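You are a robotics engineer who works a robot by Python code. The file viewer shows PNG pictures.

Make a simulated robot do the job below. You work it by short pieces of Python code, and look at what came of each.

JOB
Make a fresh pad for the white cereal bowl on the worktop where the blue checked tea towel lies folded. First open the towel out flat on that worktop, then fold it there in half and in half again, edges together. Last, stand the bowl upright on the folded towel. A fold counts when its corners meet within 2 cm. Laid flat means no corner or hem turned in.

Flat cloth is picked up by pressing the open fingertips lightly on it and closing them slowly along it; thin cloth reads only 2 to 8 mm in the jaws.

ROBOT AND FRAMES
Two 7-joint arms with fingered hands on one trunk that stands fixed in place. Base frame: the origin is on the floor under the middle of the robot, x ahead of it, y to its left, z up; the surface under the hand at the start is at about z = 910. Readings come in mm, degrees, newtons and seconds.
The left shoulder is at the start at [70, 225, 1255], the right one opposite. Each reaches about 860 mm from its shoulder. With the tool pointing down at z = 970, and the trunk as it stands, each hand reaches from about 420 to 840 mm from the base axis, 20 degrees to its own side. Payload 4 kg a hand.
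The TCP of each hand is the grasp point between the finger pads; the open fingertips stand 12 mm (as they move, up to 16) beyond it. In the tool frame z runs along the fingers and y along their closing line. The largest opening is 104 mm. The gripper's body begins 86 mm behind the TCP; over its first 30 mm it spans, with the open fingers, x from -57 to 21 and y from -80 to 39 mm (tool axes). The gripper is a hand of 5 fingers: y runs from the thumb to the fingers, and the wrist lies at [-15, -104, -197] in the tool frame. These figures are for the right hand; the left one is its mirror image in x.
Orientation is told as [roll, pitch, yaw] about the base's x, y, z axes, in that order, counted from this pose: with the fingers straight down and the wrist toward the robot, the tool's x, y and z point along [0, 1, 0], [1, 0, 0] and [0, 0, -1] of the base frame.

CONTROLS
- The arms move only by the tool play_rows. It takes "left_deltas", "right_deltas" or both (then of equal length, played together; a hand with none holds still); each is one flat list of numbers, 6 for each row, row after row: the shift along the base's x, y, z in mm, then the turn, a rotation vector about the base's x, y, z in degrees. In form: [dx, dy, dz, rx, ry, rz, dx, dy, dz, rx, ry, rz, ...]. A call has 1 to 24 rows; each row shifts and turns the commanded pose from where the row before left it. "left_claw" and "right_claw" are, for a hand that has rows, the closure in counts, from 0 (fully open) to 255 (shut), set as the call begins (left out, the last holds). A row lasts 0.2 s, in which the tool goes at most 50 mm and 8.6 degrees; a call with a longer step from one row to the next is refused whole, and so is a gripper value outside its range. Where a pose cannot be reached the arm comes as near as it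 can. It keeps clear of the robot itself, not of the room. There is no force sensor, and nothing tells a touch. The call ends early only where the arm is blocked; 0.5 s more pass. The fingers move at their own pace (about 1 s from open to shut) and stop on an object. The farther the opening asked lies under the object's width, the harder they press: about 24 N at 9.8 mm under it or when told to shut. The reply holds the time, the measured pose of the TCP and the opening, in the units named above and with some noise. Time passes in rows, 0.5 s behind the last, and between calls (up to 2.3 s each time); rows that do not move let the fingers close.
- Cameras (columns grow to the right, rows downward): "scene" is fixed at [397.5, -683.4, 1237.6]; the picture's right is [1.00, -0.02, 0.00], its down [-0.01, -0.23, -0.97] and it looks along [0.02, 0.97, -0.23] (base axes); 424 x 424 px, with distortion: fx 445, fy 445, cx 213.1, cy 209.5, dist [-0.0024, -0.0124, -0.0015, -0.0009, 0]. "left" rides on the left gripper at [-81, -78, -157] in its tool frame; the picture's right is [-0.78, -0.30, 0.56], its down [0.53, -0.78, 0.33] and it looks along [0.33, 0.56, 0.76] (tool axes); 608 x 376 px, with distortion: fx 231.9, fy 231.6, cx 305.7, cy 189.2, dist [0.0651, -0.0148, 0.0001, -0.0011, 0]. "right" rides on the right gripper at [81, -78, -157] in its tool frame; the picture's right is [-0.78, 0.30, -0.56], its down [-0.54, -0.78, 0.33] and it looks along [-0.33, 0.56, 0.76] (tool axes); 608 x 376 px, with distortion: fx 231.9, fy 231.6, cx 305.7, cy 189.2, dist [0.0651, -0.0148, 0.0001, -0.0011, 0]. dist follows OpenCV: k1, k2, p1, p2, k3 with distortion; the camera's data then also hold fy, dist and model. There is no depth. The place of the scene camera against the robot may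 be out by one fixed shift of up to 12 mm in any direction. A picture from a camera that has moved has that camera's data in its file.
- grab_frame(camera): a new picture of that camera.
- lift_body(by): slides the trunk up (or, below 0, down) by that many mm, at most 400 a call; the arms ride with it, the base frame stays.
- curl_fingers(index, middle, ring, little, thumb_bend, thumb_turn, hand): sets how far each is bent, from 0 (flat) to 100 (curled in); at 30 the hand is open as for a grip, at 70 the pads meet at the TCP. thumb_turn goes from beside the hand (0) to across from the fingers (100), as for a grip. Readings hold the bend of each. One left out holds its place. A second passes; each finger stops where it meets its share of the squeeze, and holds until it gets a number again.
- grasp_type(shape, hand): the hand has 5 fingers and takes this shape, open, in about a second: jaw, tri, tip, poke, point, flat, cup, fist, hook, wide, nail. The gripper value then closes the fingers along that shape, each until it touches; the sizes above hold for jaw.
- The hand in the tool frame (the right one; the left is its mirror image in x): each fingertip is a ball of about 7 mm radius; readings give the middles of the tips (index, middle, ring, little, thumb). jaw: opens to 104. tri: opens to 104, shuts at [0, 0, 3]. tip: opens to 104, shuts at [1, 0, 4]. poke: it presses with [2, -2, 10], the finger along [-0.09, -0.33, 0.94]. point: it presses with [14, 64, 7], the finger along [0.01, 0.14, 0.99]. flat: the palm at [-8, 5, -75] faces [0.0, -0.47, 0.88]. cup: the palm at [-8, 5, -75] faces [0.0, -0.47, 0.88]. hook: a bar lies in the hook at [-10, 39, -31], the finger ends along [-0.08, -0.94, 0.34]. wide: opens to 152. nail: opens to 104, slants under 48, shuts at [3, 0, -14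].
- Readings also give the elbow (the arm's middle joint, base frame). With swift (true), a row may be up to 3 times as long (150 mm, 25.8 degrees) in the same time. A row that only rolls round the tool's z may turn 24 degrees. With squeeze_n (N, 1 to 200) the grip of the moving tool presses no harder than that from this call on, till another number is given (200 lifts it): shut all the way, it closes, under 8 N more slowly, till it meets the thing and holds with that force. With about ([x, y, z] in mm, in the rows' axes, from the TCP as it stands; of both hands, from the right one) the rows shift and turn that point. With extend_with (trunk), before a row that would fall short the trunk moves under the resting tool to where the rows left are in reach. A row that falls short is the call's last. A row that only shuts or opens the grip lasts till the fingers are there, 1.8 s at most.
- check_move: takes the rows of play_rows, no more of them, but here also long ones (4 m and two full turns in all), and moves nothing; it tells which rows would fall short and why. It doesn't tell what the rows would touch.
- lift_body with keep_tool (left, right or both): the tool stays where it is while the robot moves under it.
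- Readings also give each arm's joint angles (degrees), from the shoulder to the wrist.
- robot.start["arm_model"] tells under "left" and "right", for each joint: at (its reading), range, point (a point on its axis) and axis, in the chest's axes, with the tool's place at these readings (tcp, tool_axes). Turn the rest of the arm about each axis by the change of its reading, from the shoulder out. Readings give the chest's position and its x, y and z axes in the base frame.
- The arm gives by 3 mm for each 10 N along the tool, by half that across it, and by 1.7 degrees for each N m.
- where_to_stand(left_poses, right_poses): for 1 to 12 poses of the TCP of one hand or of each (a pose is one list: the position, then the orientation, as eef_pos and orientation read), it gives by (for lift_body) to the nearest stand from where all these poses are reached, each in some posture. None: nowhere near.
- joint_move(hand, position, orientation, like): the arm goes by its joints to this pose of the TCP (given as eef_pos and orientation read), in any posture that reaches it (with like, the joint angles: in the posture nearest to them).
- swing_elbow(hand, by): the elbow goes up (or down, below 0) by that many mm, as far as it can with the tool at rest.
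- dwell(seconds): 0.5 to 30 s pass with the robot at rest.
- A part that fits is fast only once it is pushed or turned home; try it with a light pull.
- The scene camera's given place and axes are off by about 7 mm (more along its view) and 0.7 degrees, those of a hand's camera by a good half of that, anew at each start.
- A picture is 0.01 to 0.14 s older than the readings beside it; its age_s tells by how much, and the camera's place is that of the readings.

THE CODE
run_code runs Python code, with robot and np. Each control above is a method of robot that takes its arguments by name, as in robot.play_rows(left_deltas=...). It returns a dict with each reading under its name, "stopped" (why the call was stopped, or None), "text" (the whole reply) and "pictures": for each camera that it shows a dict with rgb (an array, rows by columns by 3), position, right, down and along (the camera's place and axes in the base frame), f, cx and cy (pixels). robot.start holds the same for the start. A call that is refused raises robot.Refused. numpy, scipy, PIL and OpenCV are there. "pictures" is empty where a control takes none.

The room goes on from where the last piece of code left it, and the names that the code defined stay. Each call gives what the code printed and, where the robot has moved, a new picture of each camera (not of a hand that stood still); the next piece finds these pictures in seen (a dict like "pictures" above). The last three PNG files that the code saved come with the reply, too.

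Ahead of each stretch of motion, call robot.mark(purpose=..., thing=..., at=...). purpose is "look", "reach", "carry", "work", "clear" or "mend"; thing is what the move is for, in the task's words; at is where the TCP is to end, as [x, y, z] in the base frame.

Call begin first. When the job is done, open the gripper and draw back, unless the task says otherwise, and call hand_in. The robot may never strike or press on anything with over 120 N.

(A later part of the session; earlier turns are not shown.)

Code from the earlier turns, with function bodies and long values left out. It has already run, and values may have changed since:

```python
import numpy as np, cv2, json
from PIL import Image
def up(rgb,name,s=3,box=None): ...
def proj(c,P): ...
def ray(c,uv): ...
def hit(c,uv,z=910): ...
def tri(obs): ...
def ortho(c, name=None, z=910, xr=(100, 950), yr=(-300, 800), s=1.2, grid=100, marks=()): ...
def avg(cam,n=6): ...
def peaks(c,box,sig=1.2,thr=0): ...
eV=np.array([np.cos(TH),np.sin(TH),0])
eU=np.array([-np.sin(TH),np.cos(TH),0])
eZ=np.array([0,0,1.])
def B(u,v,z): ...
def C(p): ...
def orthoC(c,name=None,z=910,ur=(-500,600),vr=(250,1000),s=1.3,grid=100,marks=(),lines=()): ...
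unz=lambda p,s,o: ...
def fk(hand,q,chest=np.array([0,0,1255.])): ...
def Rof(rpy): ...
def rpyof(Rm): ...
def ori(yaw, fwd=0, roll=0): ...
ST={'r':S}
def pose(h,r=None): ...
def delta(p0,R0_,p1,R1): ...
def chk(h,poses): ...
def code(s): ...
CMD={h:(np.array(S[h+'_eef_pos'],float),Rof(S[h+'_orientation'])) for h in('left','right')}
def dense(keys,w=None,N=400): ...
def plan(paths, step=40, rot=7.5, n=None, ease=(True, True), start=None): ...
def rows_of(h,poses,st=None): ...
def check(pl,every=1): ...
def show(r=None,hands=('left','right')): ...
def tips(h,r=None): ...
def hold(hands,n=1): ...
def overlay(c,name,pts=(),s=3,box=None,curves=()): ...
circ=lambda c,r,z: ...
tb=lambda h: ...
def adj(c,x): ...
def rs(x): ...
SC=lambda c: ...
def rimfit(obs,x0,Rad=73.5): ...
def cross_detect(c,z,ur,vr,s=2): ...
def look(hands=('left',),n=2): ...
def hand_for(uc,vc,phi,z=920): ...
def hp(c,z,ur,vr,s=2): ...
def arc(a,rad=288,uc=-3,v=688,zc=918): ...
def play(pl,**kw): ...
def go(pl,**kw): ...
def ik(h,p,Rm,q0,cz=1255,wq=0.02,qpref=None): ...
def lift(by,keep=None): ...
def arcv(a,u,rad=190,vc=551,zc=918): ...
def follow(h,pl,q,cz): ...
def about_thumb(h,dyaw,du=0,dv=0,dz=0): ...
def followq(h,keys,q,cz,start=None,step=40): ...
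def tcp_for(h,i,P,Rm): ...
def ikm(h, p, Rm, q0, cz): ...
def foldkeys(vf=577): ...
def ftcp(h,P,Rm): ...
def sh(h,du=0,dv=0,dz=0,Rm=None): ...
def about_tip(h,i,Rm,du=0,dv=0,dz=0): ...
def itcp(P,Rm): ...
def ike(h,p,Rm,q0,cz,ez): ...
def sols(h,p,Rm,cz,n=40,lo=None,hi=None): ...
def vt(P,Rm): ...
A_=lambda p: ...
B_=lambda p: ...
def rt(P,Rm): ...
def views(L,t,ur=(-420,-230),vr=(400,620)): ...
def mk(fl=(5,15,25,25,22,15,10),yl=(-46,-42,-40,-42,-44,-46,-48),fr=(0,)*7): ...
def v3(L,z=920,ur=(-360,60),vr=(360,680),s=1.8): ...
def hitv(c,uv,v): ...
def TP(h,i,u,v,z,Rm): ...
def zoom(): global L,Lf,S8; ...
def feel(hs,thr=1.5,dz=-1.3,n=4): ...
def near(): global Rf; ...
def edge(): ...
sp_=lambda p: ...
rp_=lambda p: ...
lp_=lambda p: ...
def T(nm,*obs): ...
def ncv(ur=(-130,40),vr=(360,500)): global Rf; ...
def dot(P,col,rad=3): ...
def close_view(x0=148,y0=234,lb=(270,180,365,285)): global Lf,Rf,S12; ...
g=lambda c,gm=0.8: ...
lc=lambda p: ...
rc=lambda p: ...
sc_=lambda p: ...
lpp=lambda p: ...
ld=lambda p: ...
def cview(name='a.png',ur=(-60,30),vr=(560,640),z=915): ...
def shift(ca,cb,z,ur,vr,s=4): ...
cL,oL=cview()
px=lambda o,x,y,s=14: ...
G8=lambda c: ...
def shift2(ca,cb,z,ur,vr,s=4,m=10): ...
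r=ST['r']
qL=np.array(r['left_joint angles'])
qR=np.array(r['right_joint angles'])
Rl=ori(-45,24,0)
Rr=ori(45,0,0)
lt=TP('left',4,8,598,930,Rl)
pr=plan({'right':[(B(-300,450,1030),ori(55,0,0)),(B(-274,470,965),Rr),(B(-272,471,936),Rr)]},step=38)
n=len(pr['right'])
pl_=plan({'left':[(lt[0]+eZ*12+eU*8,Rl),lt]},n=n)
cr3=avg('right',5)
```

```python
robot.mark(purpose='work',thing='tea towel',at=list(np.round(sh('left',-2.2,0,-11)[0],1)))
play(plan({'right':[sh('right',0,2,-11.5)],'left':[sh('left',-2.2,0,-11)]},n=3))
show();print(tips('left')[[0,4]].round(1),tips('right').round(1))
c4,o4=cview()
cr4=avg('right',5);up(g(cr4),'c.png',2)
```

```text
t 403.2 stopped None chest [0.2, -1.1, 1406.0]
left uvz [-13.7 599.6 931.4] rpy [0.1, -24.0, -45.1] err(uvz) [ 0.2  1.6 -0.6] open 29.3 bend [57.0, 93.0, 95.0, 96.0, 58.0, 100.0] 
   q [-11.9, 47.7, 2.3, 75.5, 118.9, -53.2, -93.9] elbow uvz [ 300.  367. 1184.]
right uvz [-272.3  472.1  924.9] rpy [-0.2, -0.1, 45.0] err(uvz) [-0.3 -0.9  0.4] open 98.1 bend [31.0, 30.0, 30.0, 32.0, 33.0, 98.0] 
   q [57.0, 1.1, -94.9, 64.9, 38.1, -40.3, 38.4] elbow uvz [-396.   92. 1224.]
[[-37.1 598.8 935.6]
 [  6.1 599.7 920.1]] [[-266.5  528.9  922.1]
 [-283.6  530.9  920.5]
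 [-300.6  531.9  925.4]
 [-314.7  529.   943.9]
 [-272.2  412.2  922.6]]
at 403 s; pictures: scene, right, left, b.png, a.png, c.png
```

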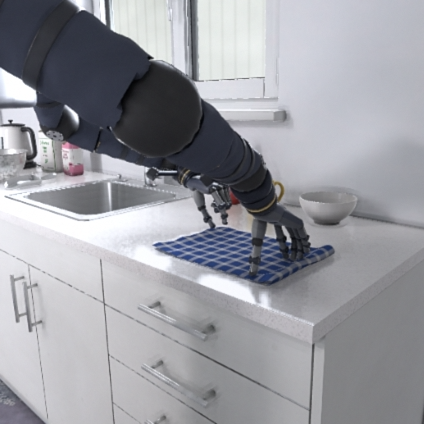

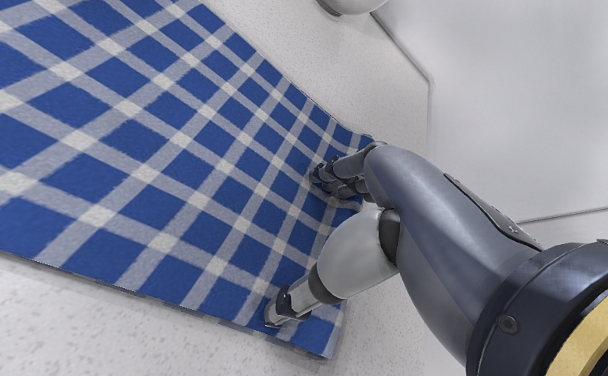

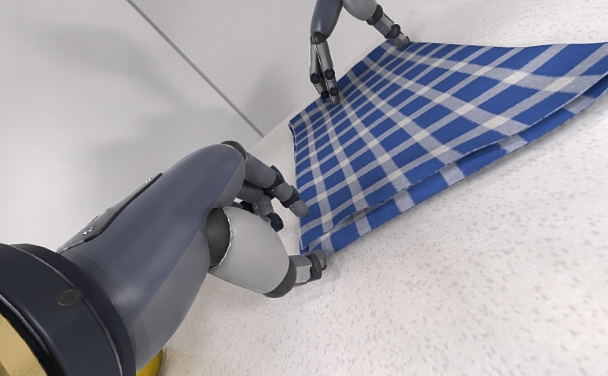

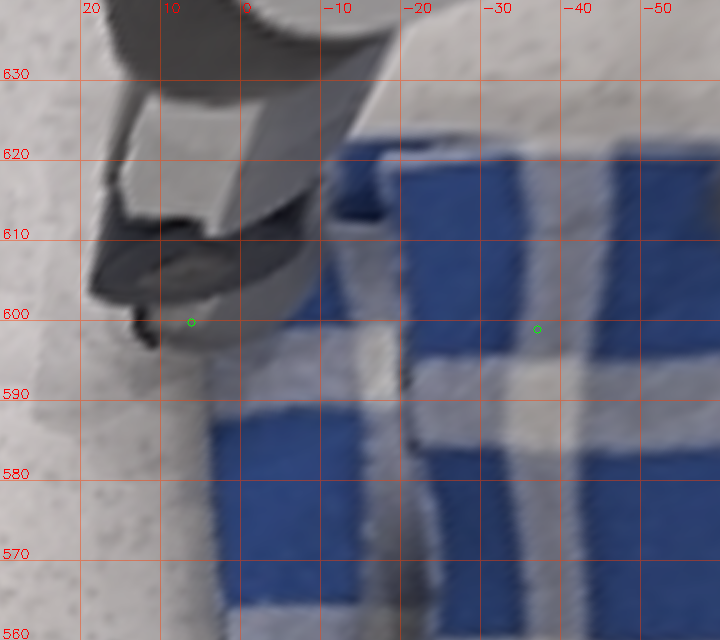

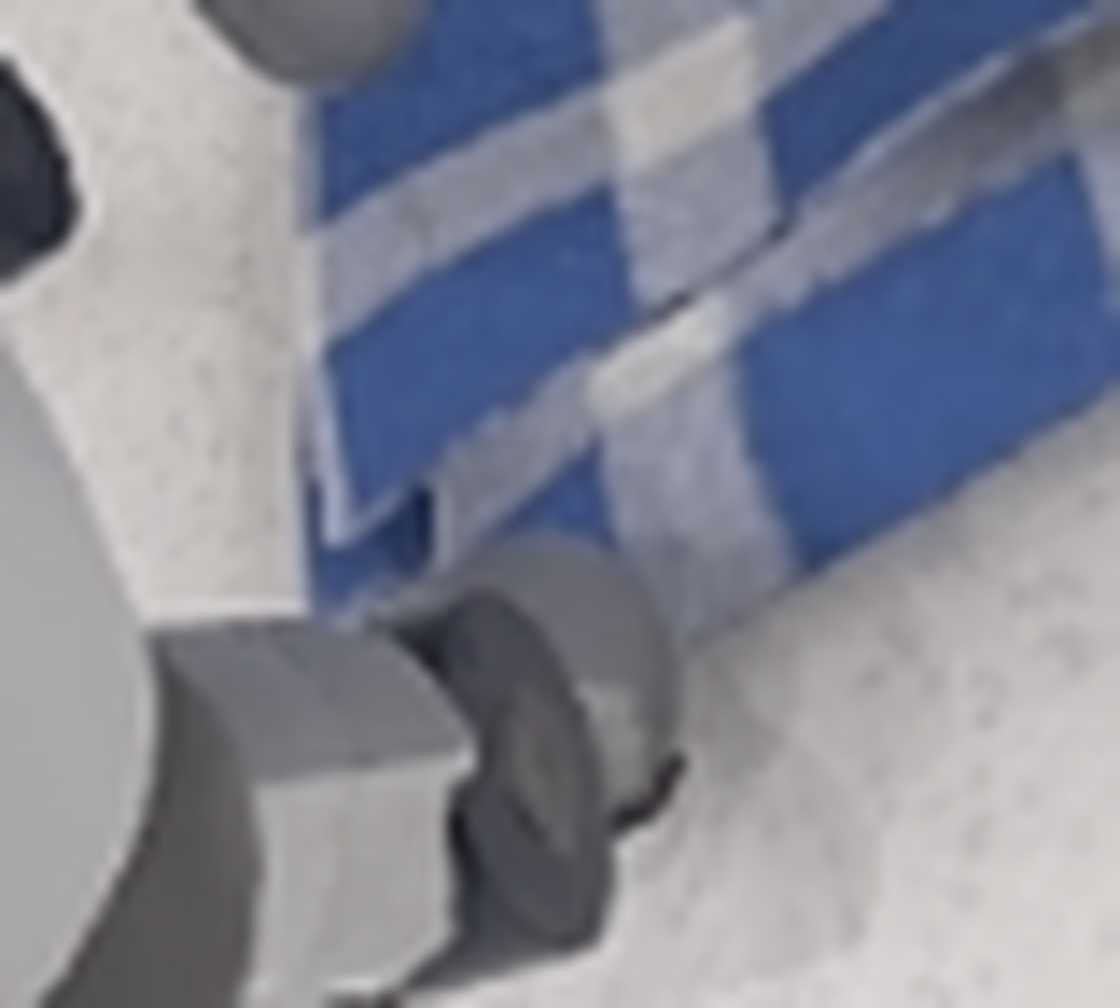

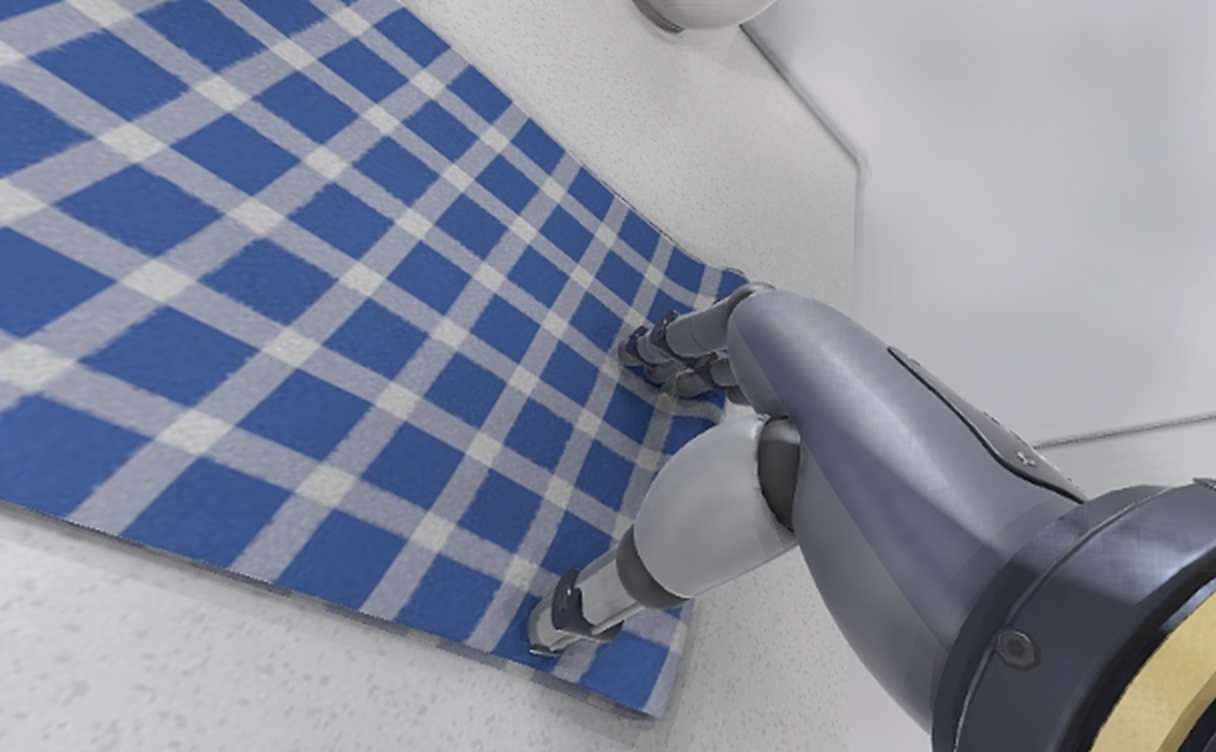

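```python
play(plan({'right':[sh('right',0,0,-2.2)],'left':[sh('left',-2.0,0,-2.2)]},n=1))
show();print(tips('left')[[0,4]].round(1),tips('right').round(1))
c5,o5=cview()
```

```text
t 403.9 stopped None chest [-1.0, -0.2, 1407.2]
left uvz [-13.6 599.4 931.8] rpy [0.2, -24.0, -45.2] err(uvz) [2.3 1.4 2. ] open 30.3 bend [57.0, 93.0, 95.0, 96.0, 57.0, 100.0] 
   q [-11.7, 47.6, 2.0, 75.3, 118.7, -53.1, -93.9] elbow uvz [ 300.  364. 1183.]
right uvz [-272.1  472.9  923.6] rpy [-0.2, -0.2, 44.9] err(uvz) [-0.1 -0.1  1.3] open 97.9 bend [31.0, 30.0, 30.0, 32.0, 33.0, 98.0] 
   q [56.8, 1.0, -94.9, 64.5, 37.6, -39.9, 38.5] elbow uvz [-391.   94. 1226.]
[[-37.1 598.6 936. ]
 [  6.  599.4 920.9]] [[-266.4  529.7  920.9]
 [-283.5  531.7  919.3]
 [-300.5  532.7  924.2]
 [-314.6  529.7  942.7]
 [-271.9  413.   921.2]]
at 404 s; pictures: scene, b.png, a.png
```

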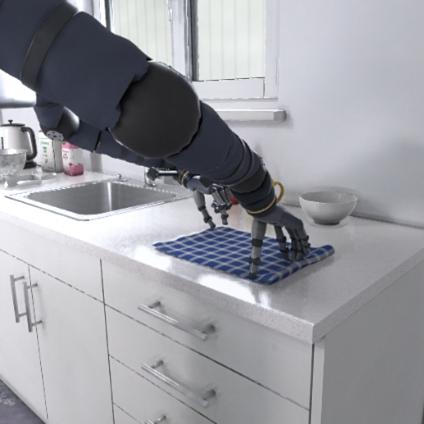

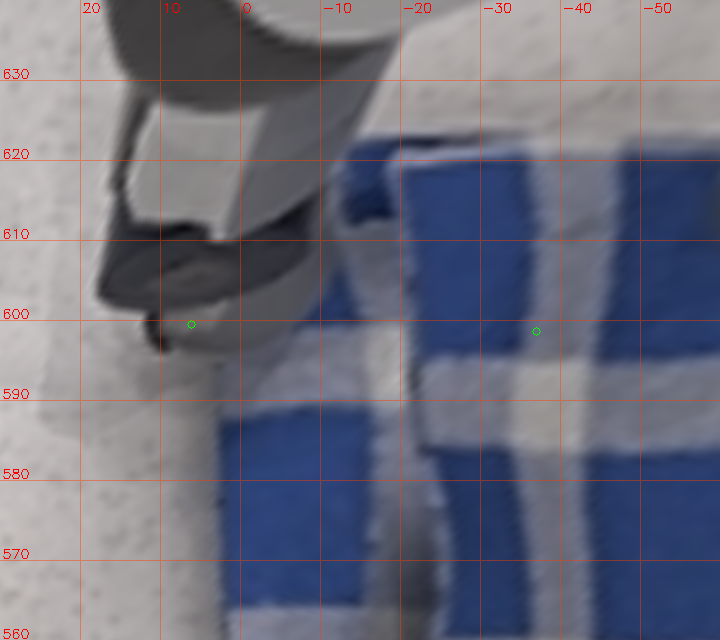

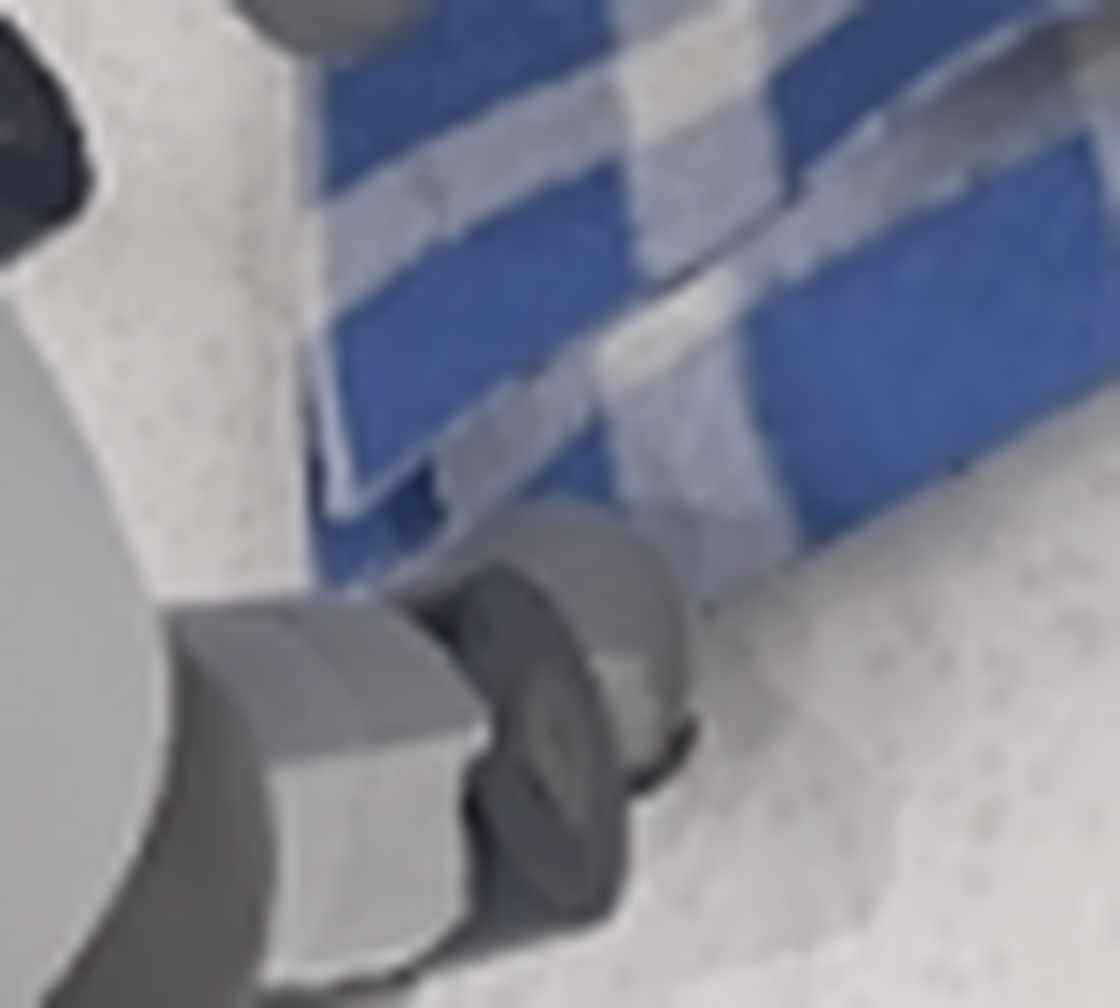

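```python
p0=CMD['left'][0];Rm=CMD['left'][1]
play({'left':[(p0+7*eZ+1*eU,Rm),(p0+7.5*eZ-1.2*eU,Rm),(p0+4*eZ-1.4*eU,Rm),(p0+.6*eZ-1.4*eU,Rm)]})
show(hands=['left']);print(tips('left')[[0,4]].round(1))
c5,o5=cview()
```

```text
t 405.5 stopped None chest [-0.7, -0.1, 1407.2]
left uvz [-16.8 599.8 931.8] rpy [-0.1, -23.9, -45.1] err(uvz) [0.5 1.8 1.4] open 30.4 bend [57.0, 93.0, 95.0, 96.0, 57.0, 100.0] 
   q [-11.2, 47.3, 1.9, 75.2, 118.3, -53.2, -93.6] elbow uvz [ 299.  364. 1185.]
[[-40.3 598.9 935.9]
 [  3.3 598.6 920.2]]
at 406 s; pictures: scene, b.png, a.png
```

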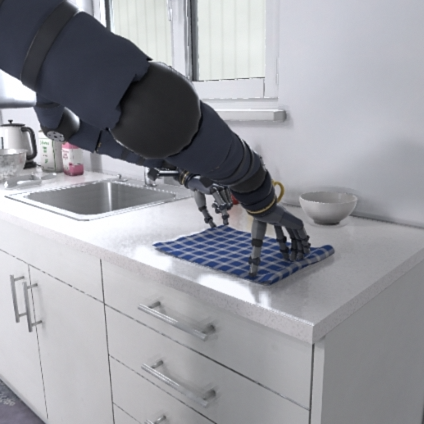

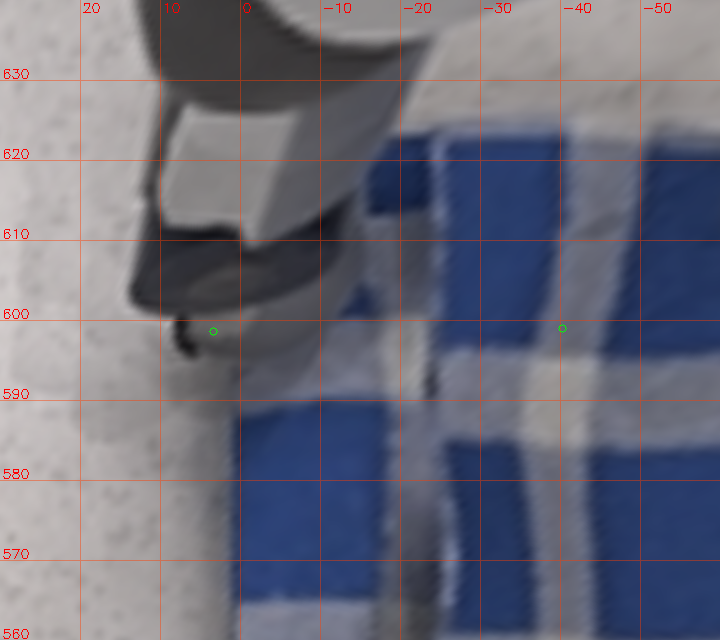

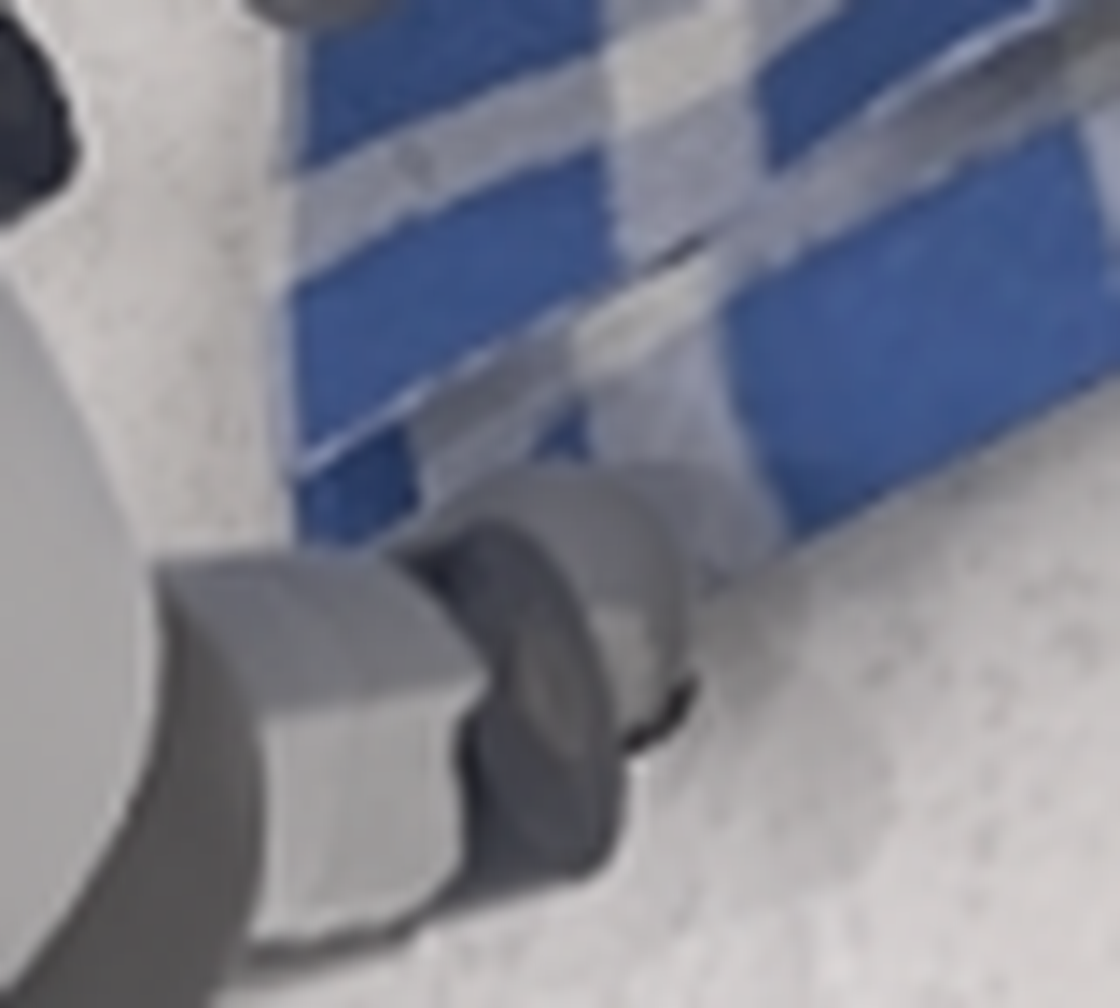

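```python
p0=CMD['left'][0];Rm=CMD['left'][1]
play({'left':[(p0+5*eZ+2.5*eU,Rm),(p0+14*eZ+2*eU,Rm),(p0+17*eZ-3*eU,Rm),(p0+14*eZ-4.5*eU,Rm),(p0+8*eZ-4.5*eU,Rm),(p0+3*eZ-4.5*eU,Rm),(p0+.8*eZ-4.5*eU,Rm)]})
show(hands=['left']);print(tips('left')[[0,4]].round(1))
c5,o5=cview()
```

```text
t 410.1 stopped None chest [-1.1, -0.5, 1408.9]
left uvz [-22.8 599.3 931.9] rpy [0.1, -24.1, -45.2] err(uvz) [-1.   1.3  0.7] open 29.0 bend [57.0, 93.0, 95.0, 96.0, 59.0, 100.0] 
   q [-10.8, 47.6, 0.8, 75.5, 118.6, -52.3, -93.4] elbow uvz [ 295.  367. 1186.]
[[-46.2 598.5 936.1]
 [ -4.  599.3 919.9]]
at 411 s; pictures: scene, left, b.png, a.png
```

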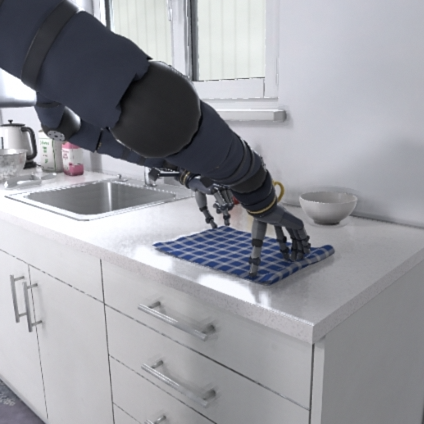

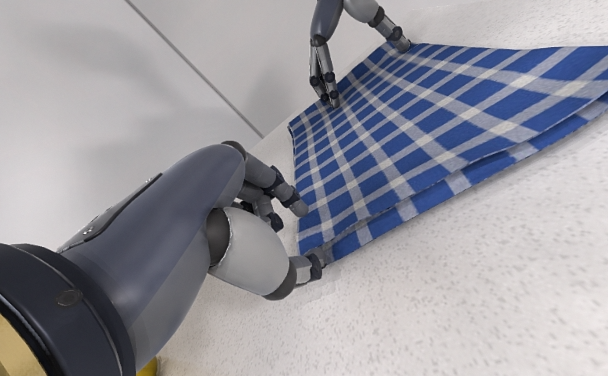

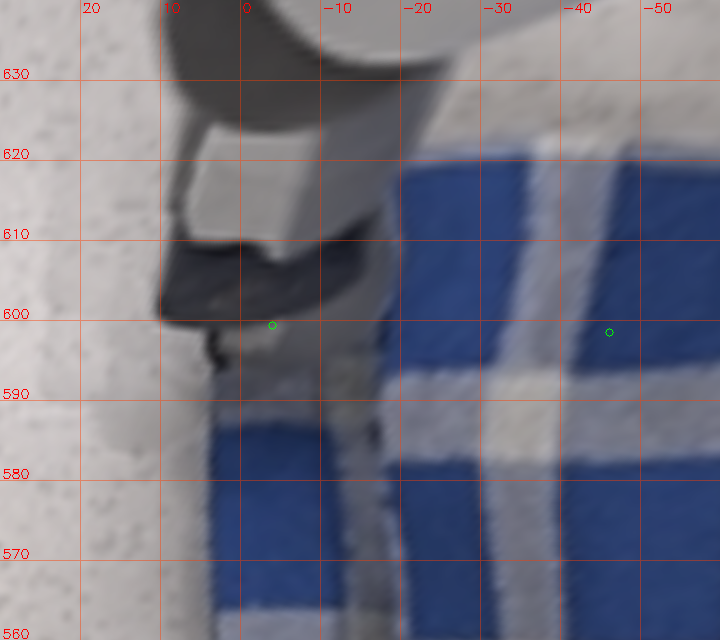

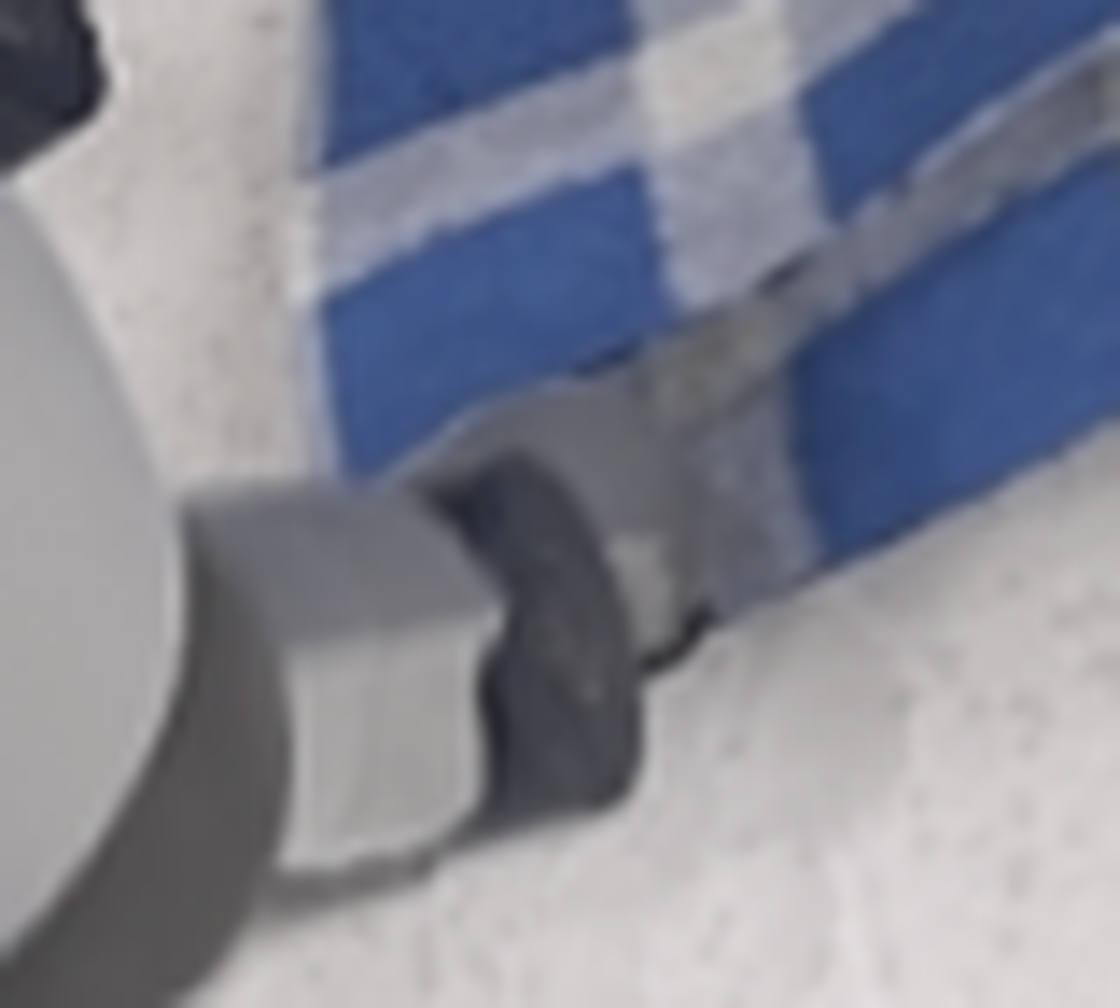

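```python
cr5=avg('right',6);sc5=avg('scene',8)
p1=CMD['left'][0];Rm=CMD['left'][1]
d=-2.6*eU+5.0*eV
play({'left':[(p1-.5*eZ+(k/3)*d,Rm) for k in (1,2,3)]})
show(hands=['left']);print(tips('left')[[0,4]].round(1))
c6,o6=cview();cr6=avg('right',6)
a=orthoC(cr5,None,z=915,ur=(-330,-130),vr=(375,440),s=6,grid=10);b=orthoC(cr6,None,z=915,ur=(-330,-130),vr=(375,440),s=6,grid=10)
Image.fromarray(np.vstack([a,b])).save('c.png')
for v in (588,520,452):
    print(v,[shift2(c5,c6,918,(u-15,u+15),(v-15,v+15),m=14).astype(float).round(1).tolist() for u in (-38,-62,-92,-126,-160,-194,-228)])
for v in (588,520,452,420):
    print('R',v,[shift2(cr5,cr6,918,(u-15,u+15),(v-15,v+15),m=14).astype(float).round(1).tolist() for u in (-160,-194,-228)])
```

```text
t 415.5 stopped None chest [-1.3, -1.0, 1408.8]
left uvz [-23.7 603.2 933.2] rpy [0.1, -23.9, -45.2] err(uvz) [0.7 0.2 2.5] open 30.0 bend [57.0, 93.0, 95.0, 96.0, 57.0, 100.0] 
   q [-9.4, 47.6, 0.2, 74.5, 118.3, -52.7, -93.0] elbow uvz [ 293.  369. 1187.]
[[-47.1 602.4 937.3]
 [ -2.4 603.2 921.1]]
588 [[-4.0, 3.4], [-4.9, 3.2], [-4.9, 2.6], [-5.3, 2.2], [-5.6, 1.8], [-5.9, 1.5], [-6.2, 1.3]]
520 [[-2.0, 2.6], [-3.6, 2.2], [-4.1, 1.7], [-4.5, 1.2], [-5.0, 0.8], [-5.3, 0.5], [-5.8, 0.2]]
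452 [[-2.1, 1.6], [-2.5, 1.3], [-2.9, 0.9], [-3.5, 0.3], [-4.2, -0.2], [-4.4, -0.5], [-5.4, -0.9]]
R 588 [[-0.4, -1.5], [0.0, -1.8], [0.5, -2.0]]
R 520 [[0.1, -1.2], [0.5, -1.6], [0.9, -1.9]]
R 452 [[0.9, -0.9], [1.0, -1.3], [1.1, -1.5]]
R 420 [[1.2, -0.7], [1.2, -1.0], [1.3, -1.2]]
at 418 s; pictures: scene, left, b.png, a.png, c.png
```

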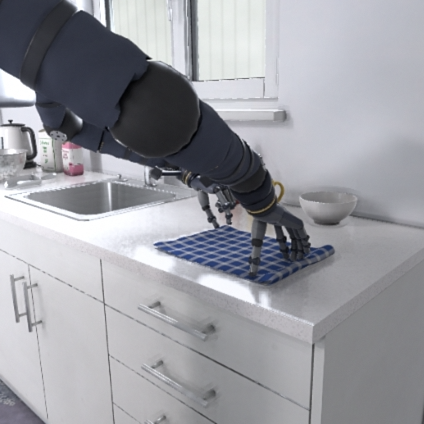

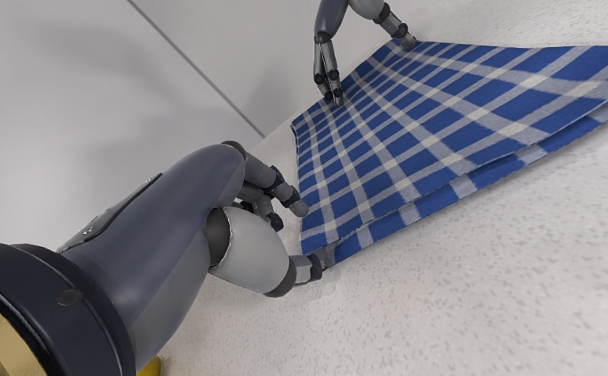

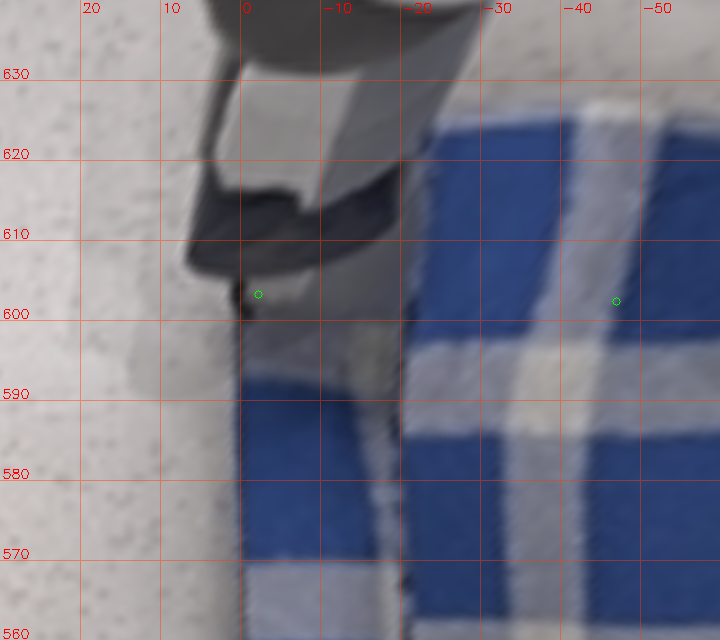

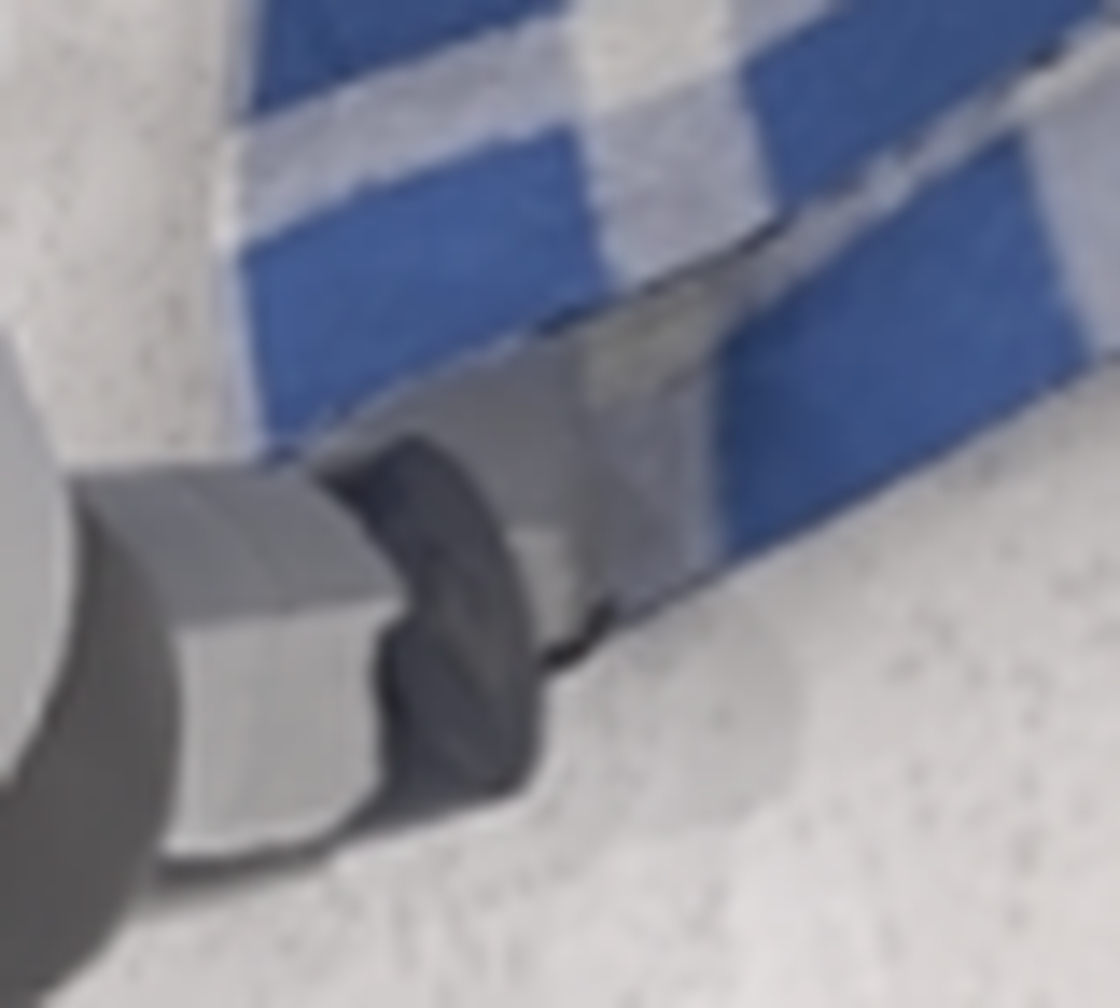

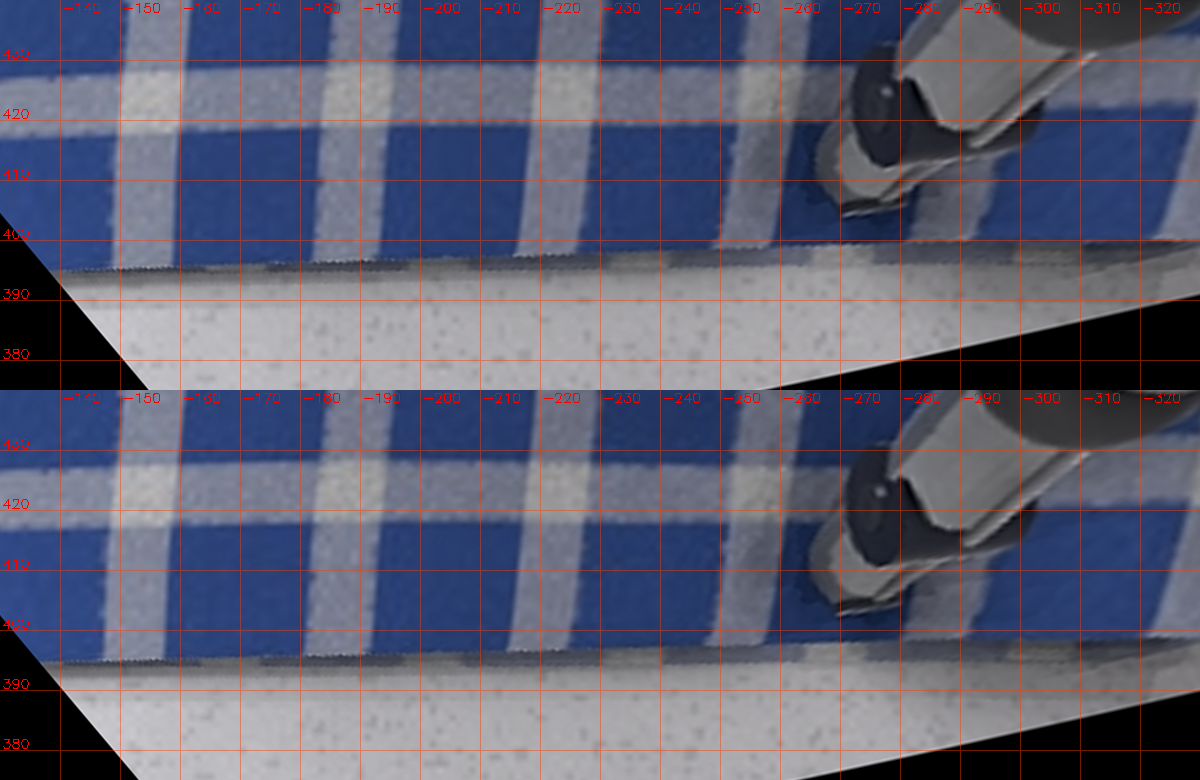

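```python
p1=CMD['left'][0];Rm=CMD['left'][1]
d=-3.0*eU+5.0*eV
play({'left':[(p1+.7*eZ+(k/3)*d,Rm) for k in (1,2,3)]})
show(hands=['left']);print(tips('left')[[0,4]].round(1))
c7,o7=cview();cr7=avg('right',6)
def fixpose(c,ref):
    d=dict(ref);d['rgb']=c['rgb'];return d
ims=[orthoC(fixpose(c,cr5),None,z=915,ur=(-260,-130),vr=(385,410),s=10,grid=10) for c in (cr5,cr6,cr7)]
Image.fromarray(np.vstack(ims)).save('c.png')
for v in (588,520,452):
    print(v,[shift2(c5,c7,918,(u-15,u+15),(v-15,v+15),m=14).astype(float).round(1).tolist() for u in (-38,-62,-92,-126,-160,-194,-228)])
for v in (588,520,452,420):
    print('R',v,[shift2(cr5,fixpose(cr7,cr5),918,(u-15,u+15),(v-15,v+15),m=10).astype(float).round(1).tolist() for u in (-92,-126,-160,-194,-228)])
```

```text
t 421.0 stopped None chest [-1.0, -0.6, 1408.8]
left uvz [-26.5 608.7 933.3] rpy [0.1, -24.0, -45.0] err(uvz) [0.9 0.7 1.9] open 30.0 bend [57.0, 93.0, 95.0, 96.0, 57.0, 100.0] 
   q [-8.0, 47.4, -0.3, 73.4, 118.0, -53.1, -93.0] elbow uvz [ 290.  372. 1186.]
[[-49.9 608.  937.5]
 [ -6.7 609.1 921.8]]
588 [[-5.9, 7.8], [-6.8, 7.0], [-6.8, 5.8], [-6.9, 4.6], [-6.9, 3.6], [-6.6, 2.4], [-6.3, 1.7]]
520 [[-2.8, 7.0], [-4.5, 5.9], [-5.1, 4.8], [-5.0, 3.6], [-5.2, 2.5], [-5.2, 1.4], [-5.3, 0.5]]
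452 [[-1.4, 5.7], [-1.7, 4.8], [-2.1, 3.8], [-2.7, 2.5], [-3.2, 1.3], [-3.4, 0.4], [-4.2, -0.5]]
R 588 [[-2.9, 5.2], [-3.5, 3.8], [-3.1, 2.8], [-2.5, 1.8], [-1.8, 1.1]]
R 520 [[-1.1, 5.3], [-1.4, 3.7], [-1.2, 2.6], [-0.9, 1.5], [-0.5, 0.7]]
R 452 [[2.8, 3.5], [1.0, 3.5], [1.0, 2.4], [1.0, 1.4], [0.8, 0.6]]
R 420 [[4.5, 5.5], [2.4, 3.1], [1.9, 2.4], [1.7, 1.5], [1.5, 0.8]]
at 423 s; pictures: scene, left, b.png, a.png, c.png
```

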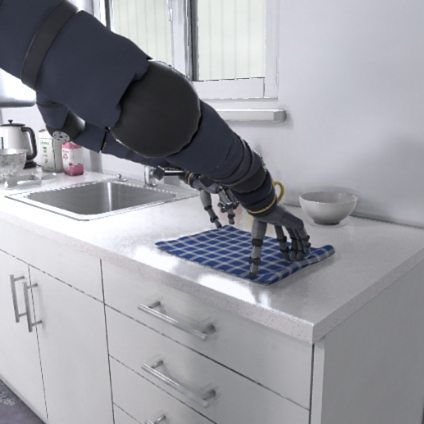

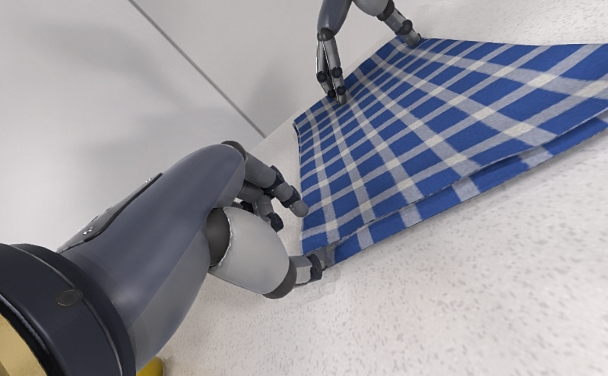

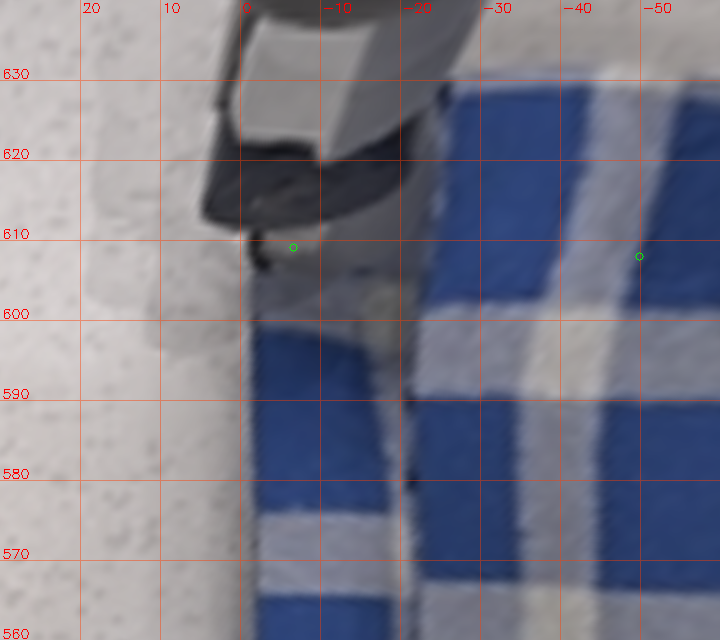

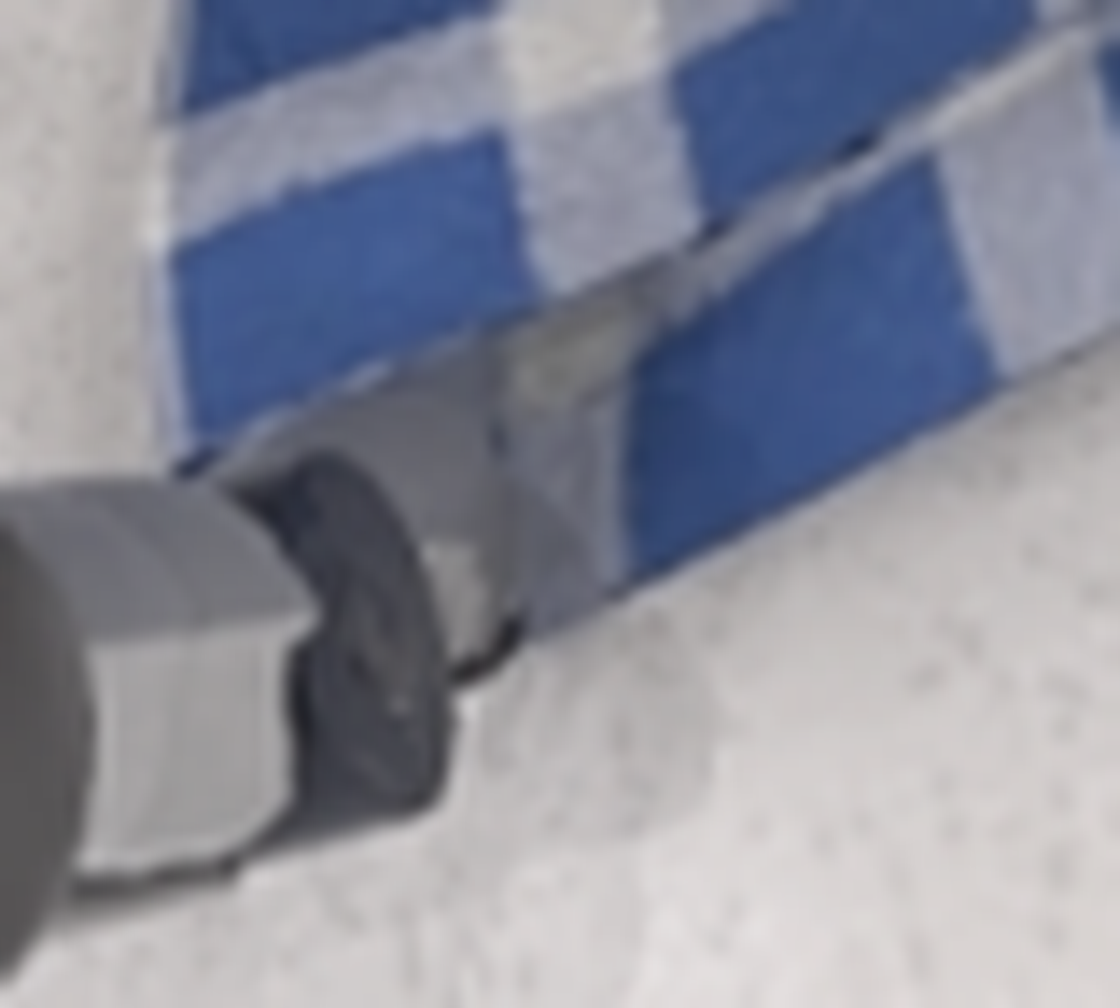

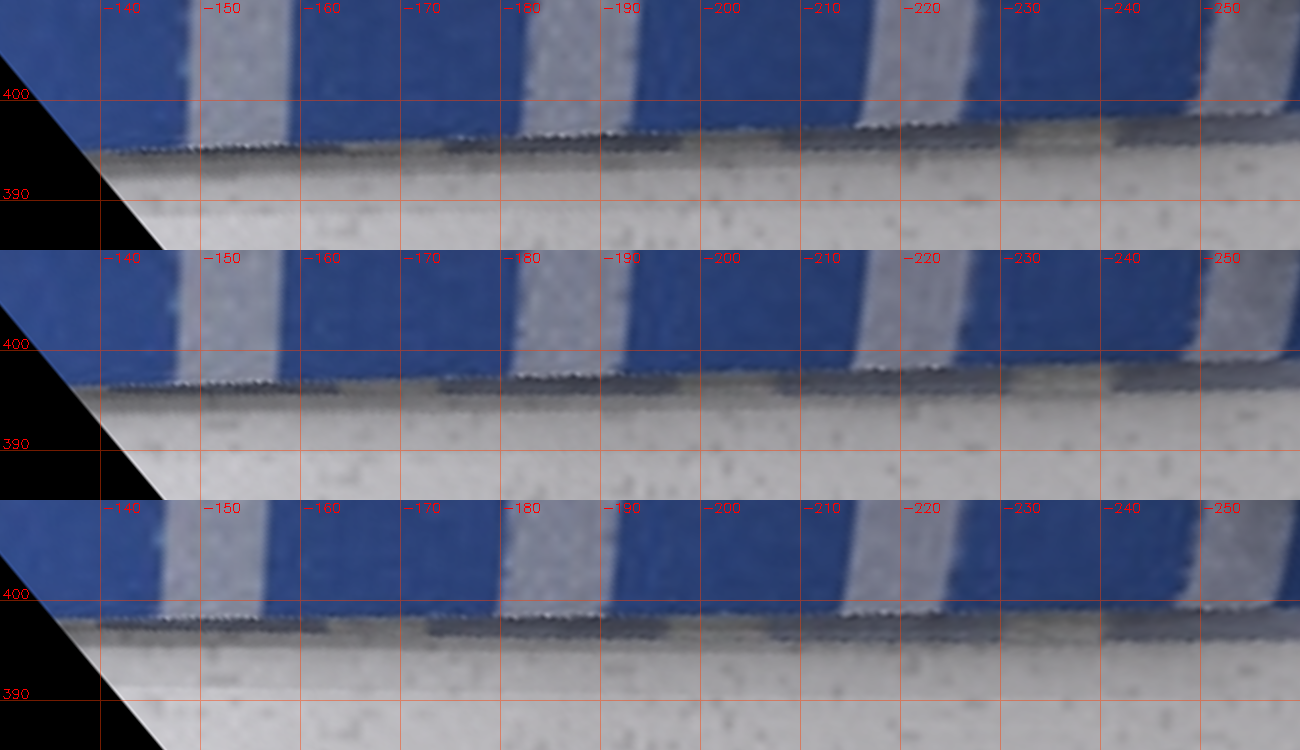

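```python
robot.mark(purpose='clear',thing='tea towel corner',at=list(np.round(B(44,630,962),1)))
go(plan({'left':[sh('left',0,0,14),sh('left',10,2,26),(B(44,630,962),ori(-42,32,0))]},step=22))
show(hands=['left'])
cM,oM=cview(ur=(-60,30),vr=(570,650));print(oM)
a=orthoC(cL,None,z=912,ur=(-80,30),vr=(540,645),s=6,grid=10);b=orthoC(cM,None,z=912,ur=(-80,30),vr=(540,645),s=6,grid=10)
Image.fromarray(np.hstack([a,b])).save('b.png')
up(g(cM),'c.png',4,(310,30,608,240))
```

```text
t 425.4 stopped None chest [-1.3, 0.9, 1407.5]
left uvz [ 45.1 632.3 961.2] rpy [0.1, -32.0, -42.0] err(uvz) [ 1.1  2.3 -0.8] open 30.1 bend [57.0, 93.0, 95.0, 96.0, 57.0, 100.0] 
   q [-14.6, 47.7, 12.4, 66.3, 129.1, -64.1, -103.1] elbow uvz [ 309.  356. 1194.]
(321, 175)
at 426 s; pictures: scene, left, a.png, b.png, c.png
```

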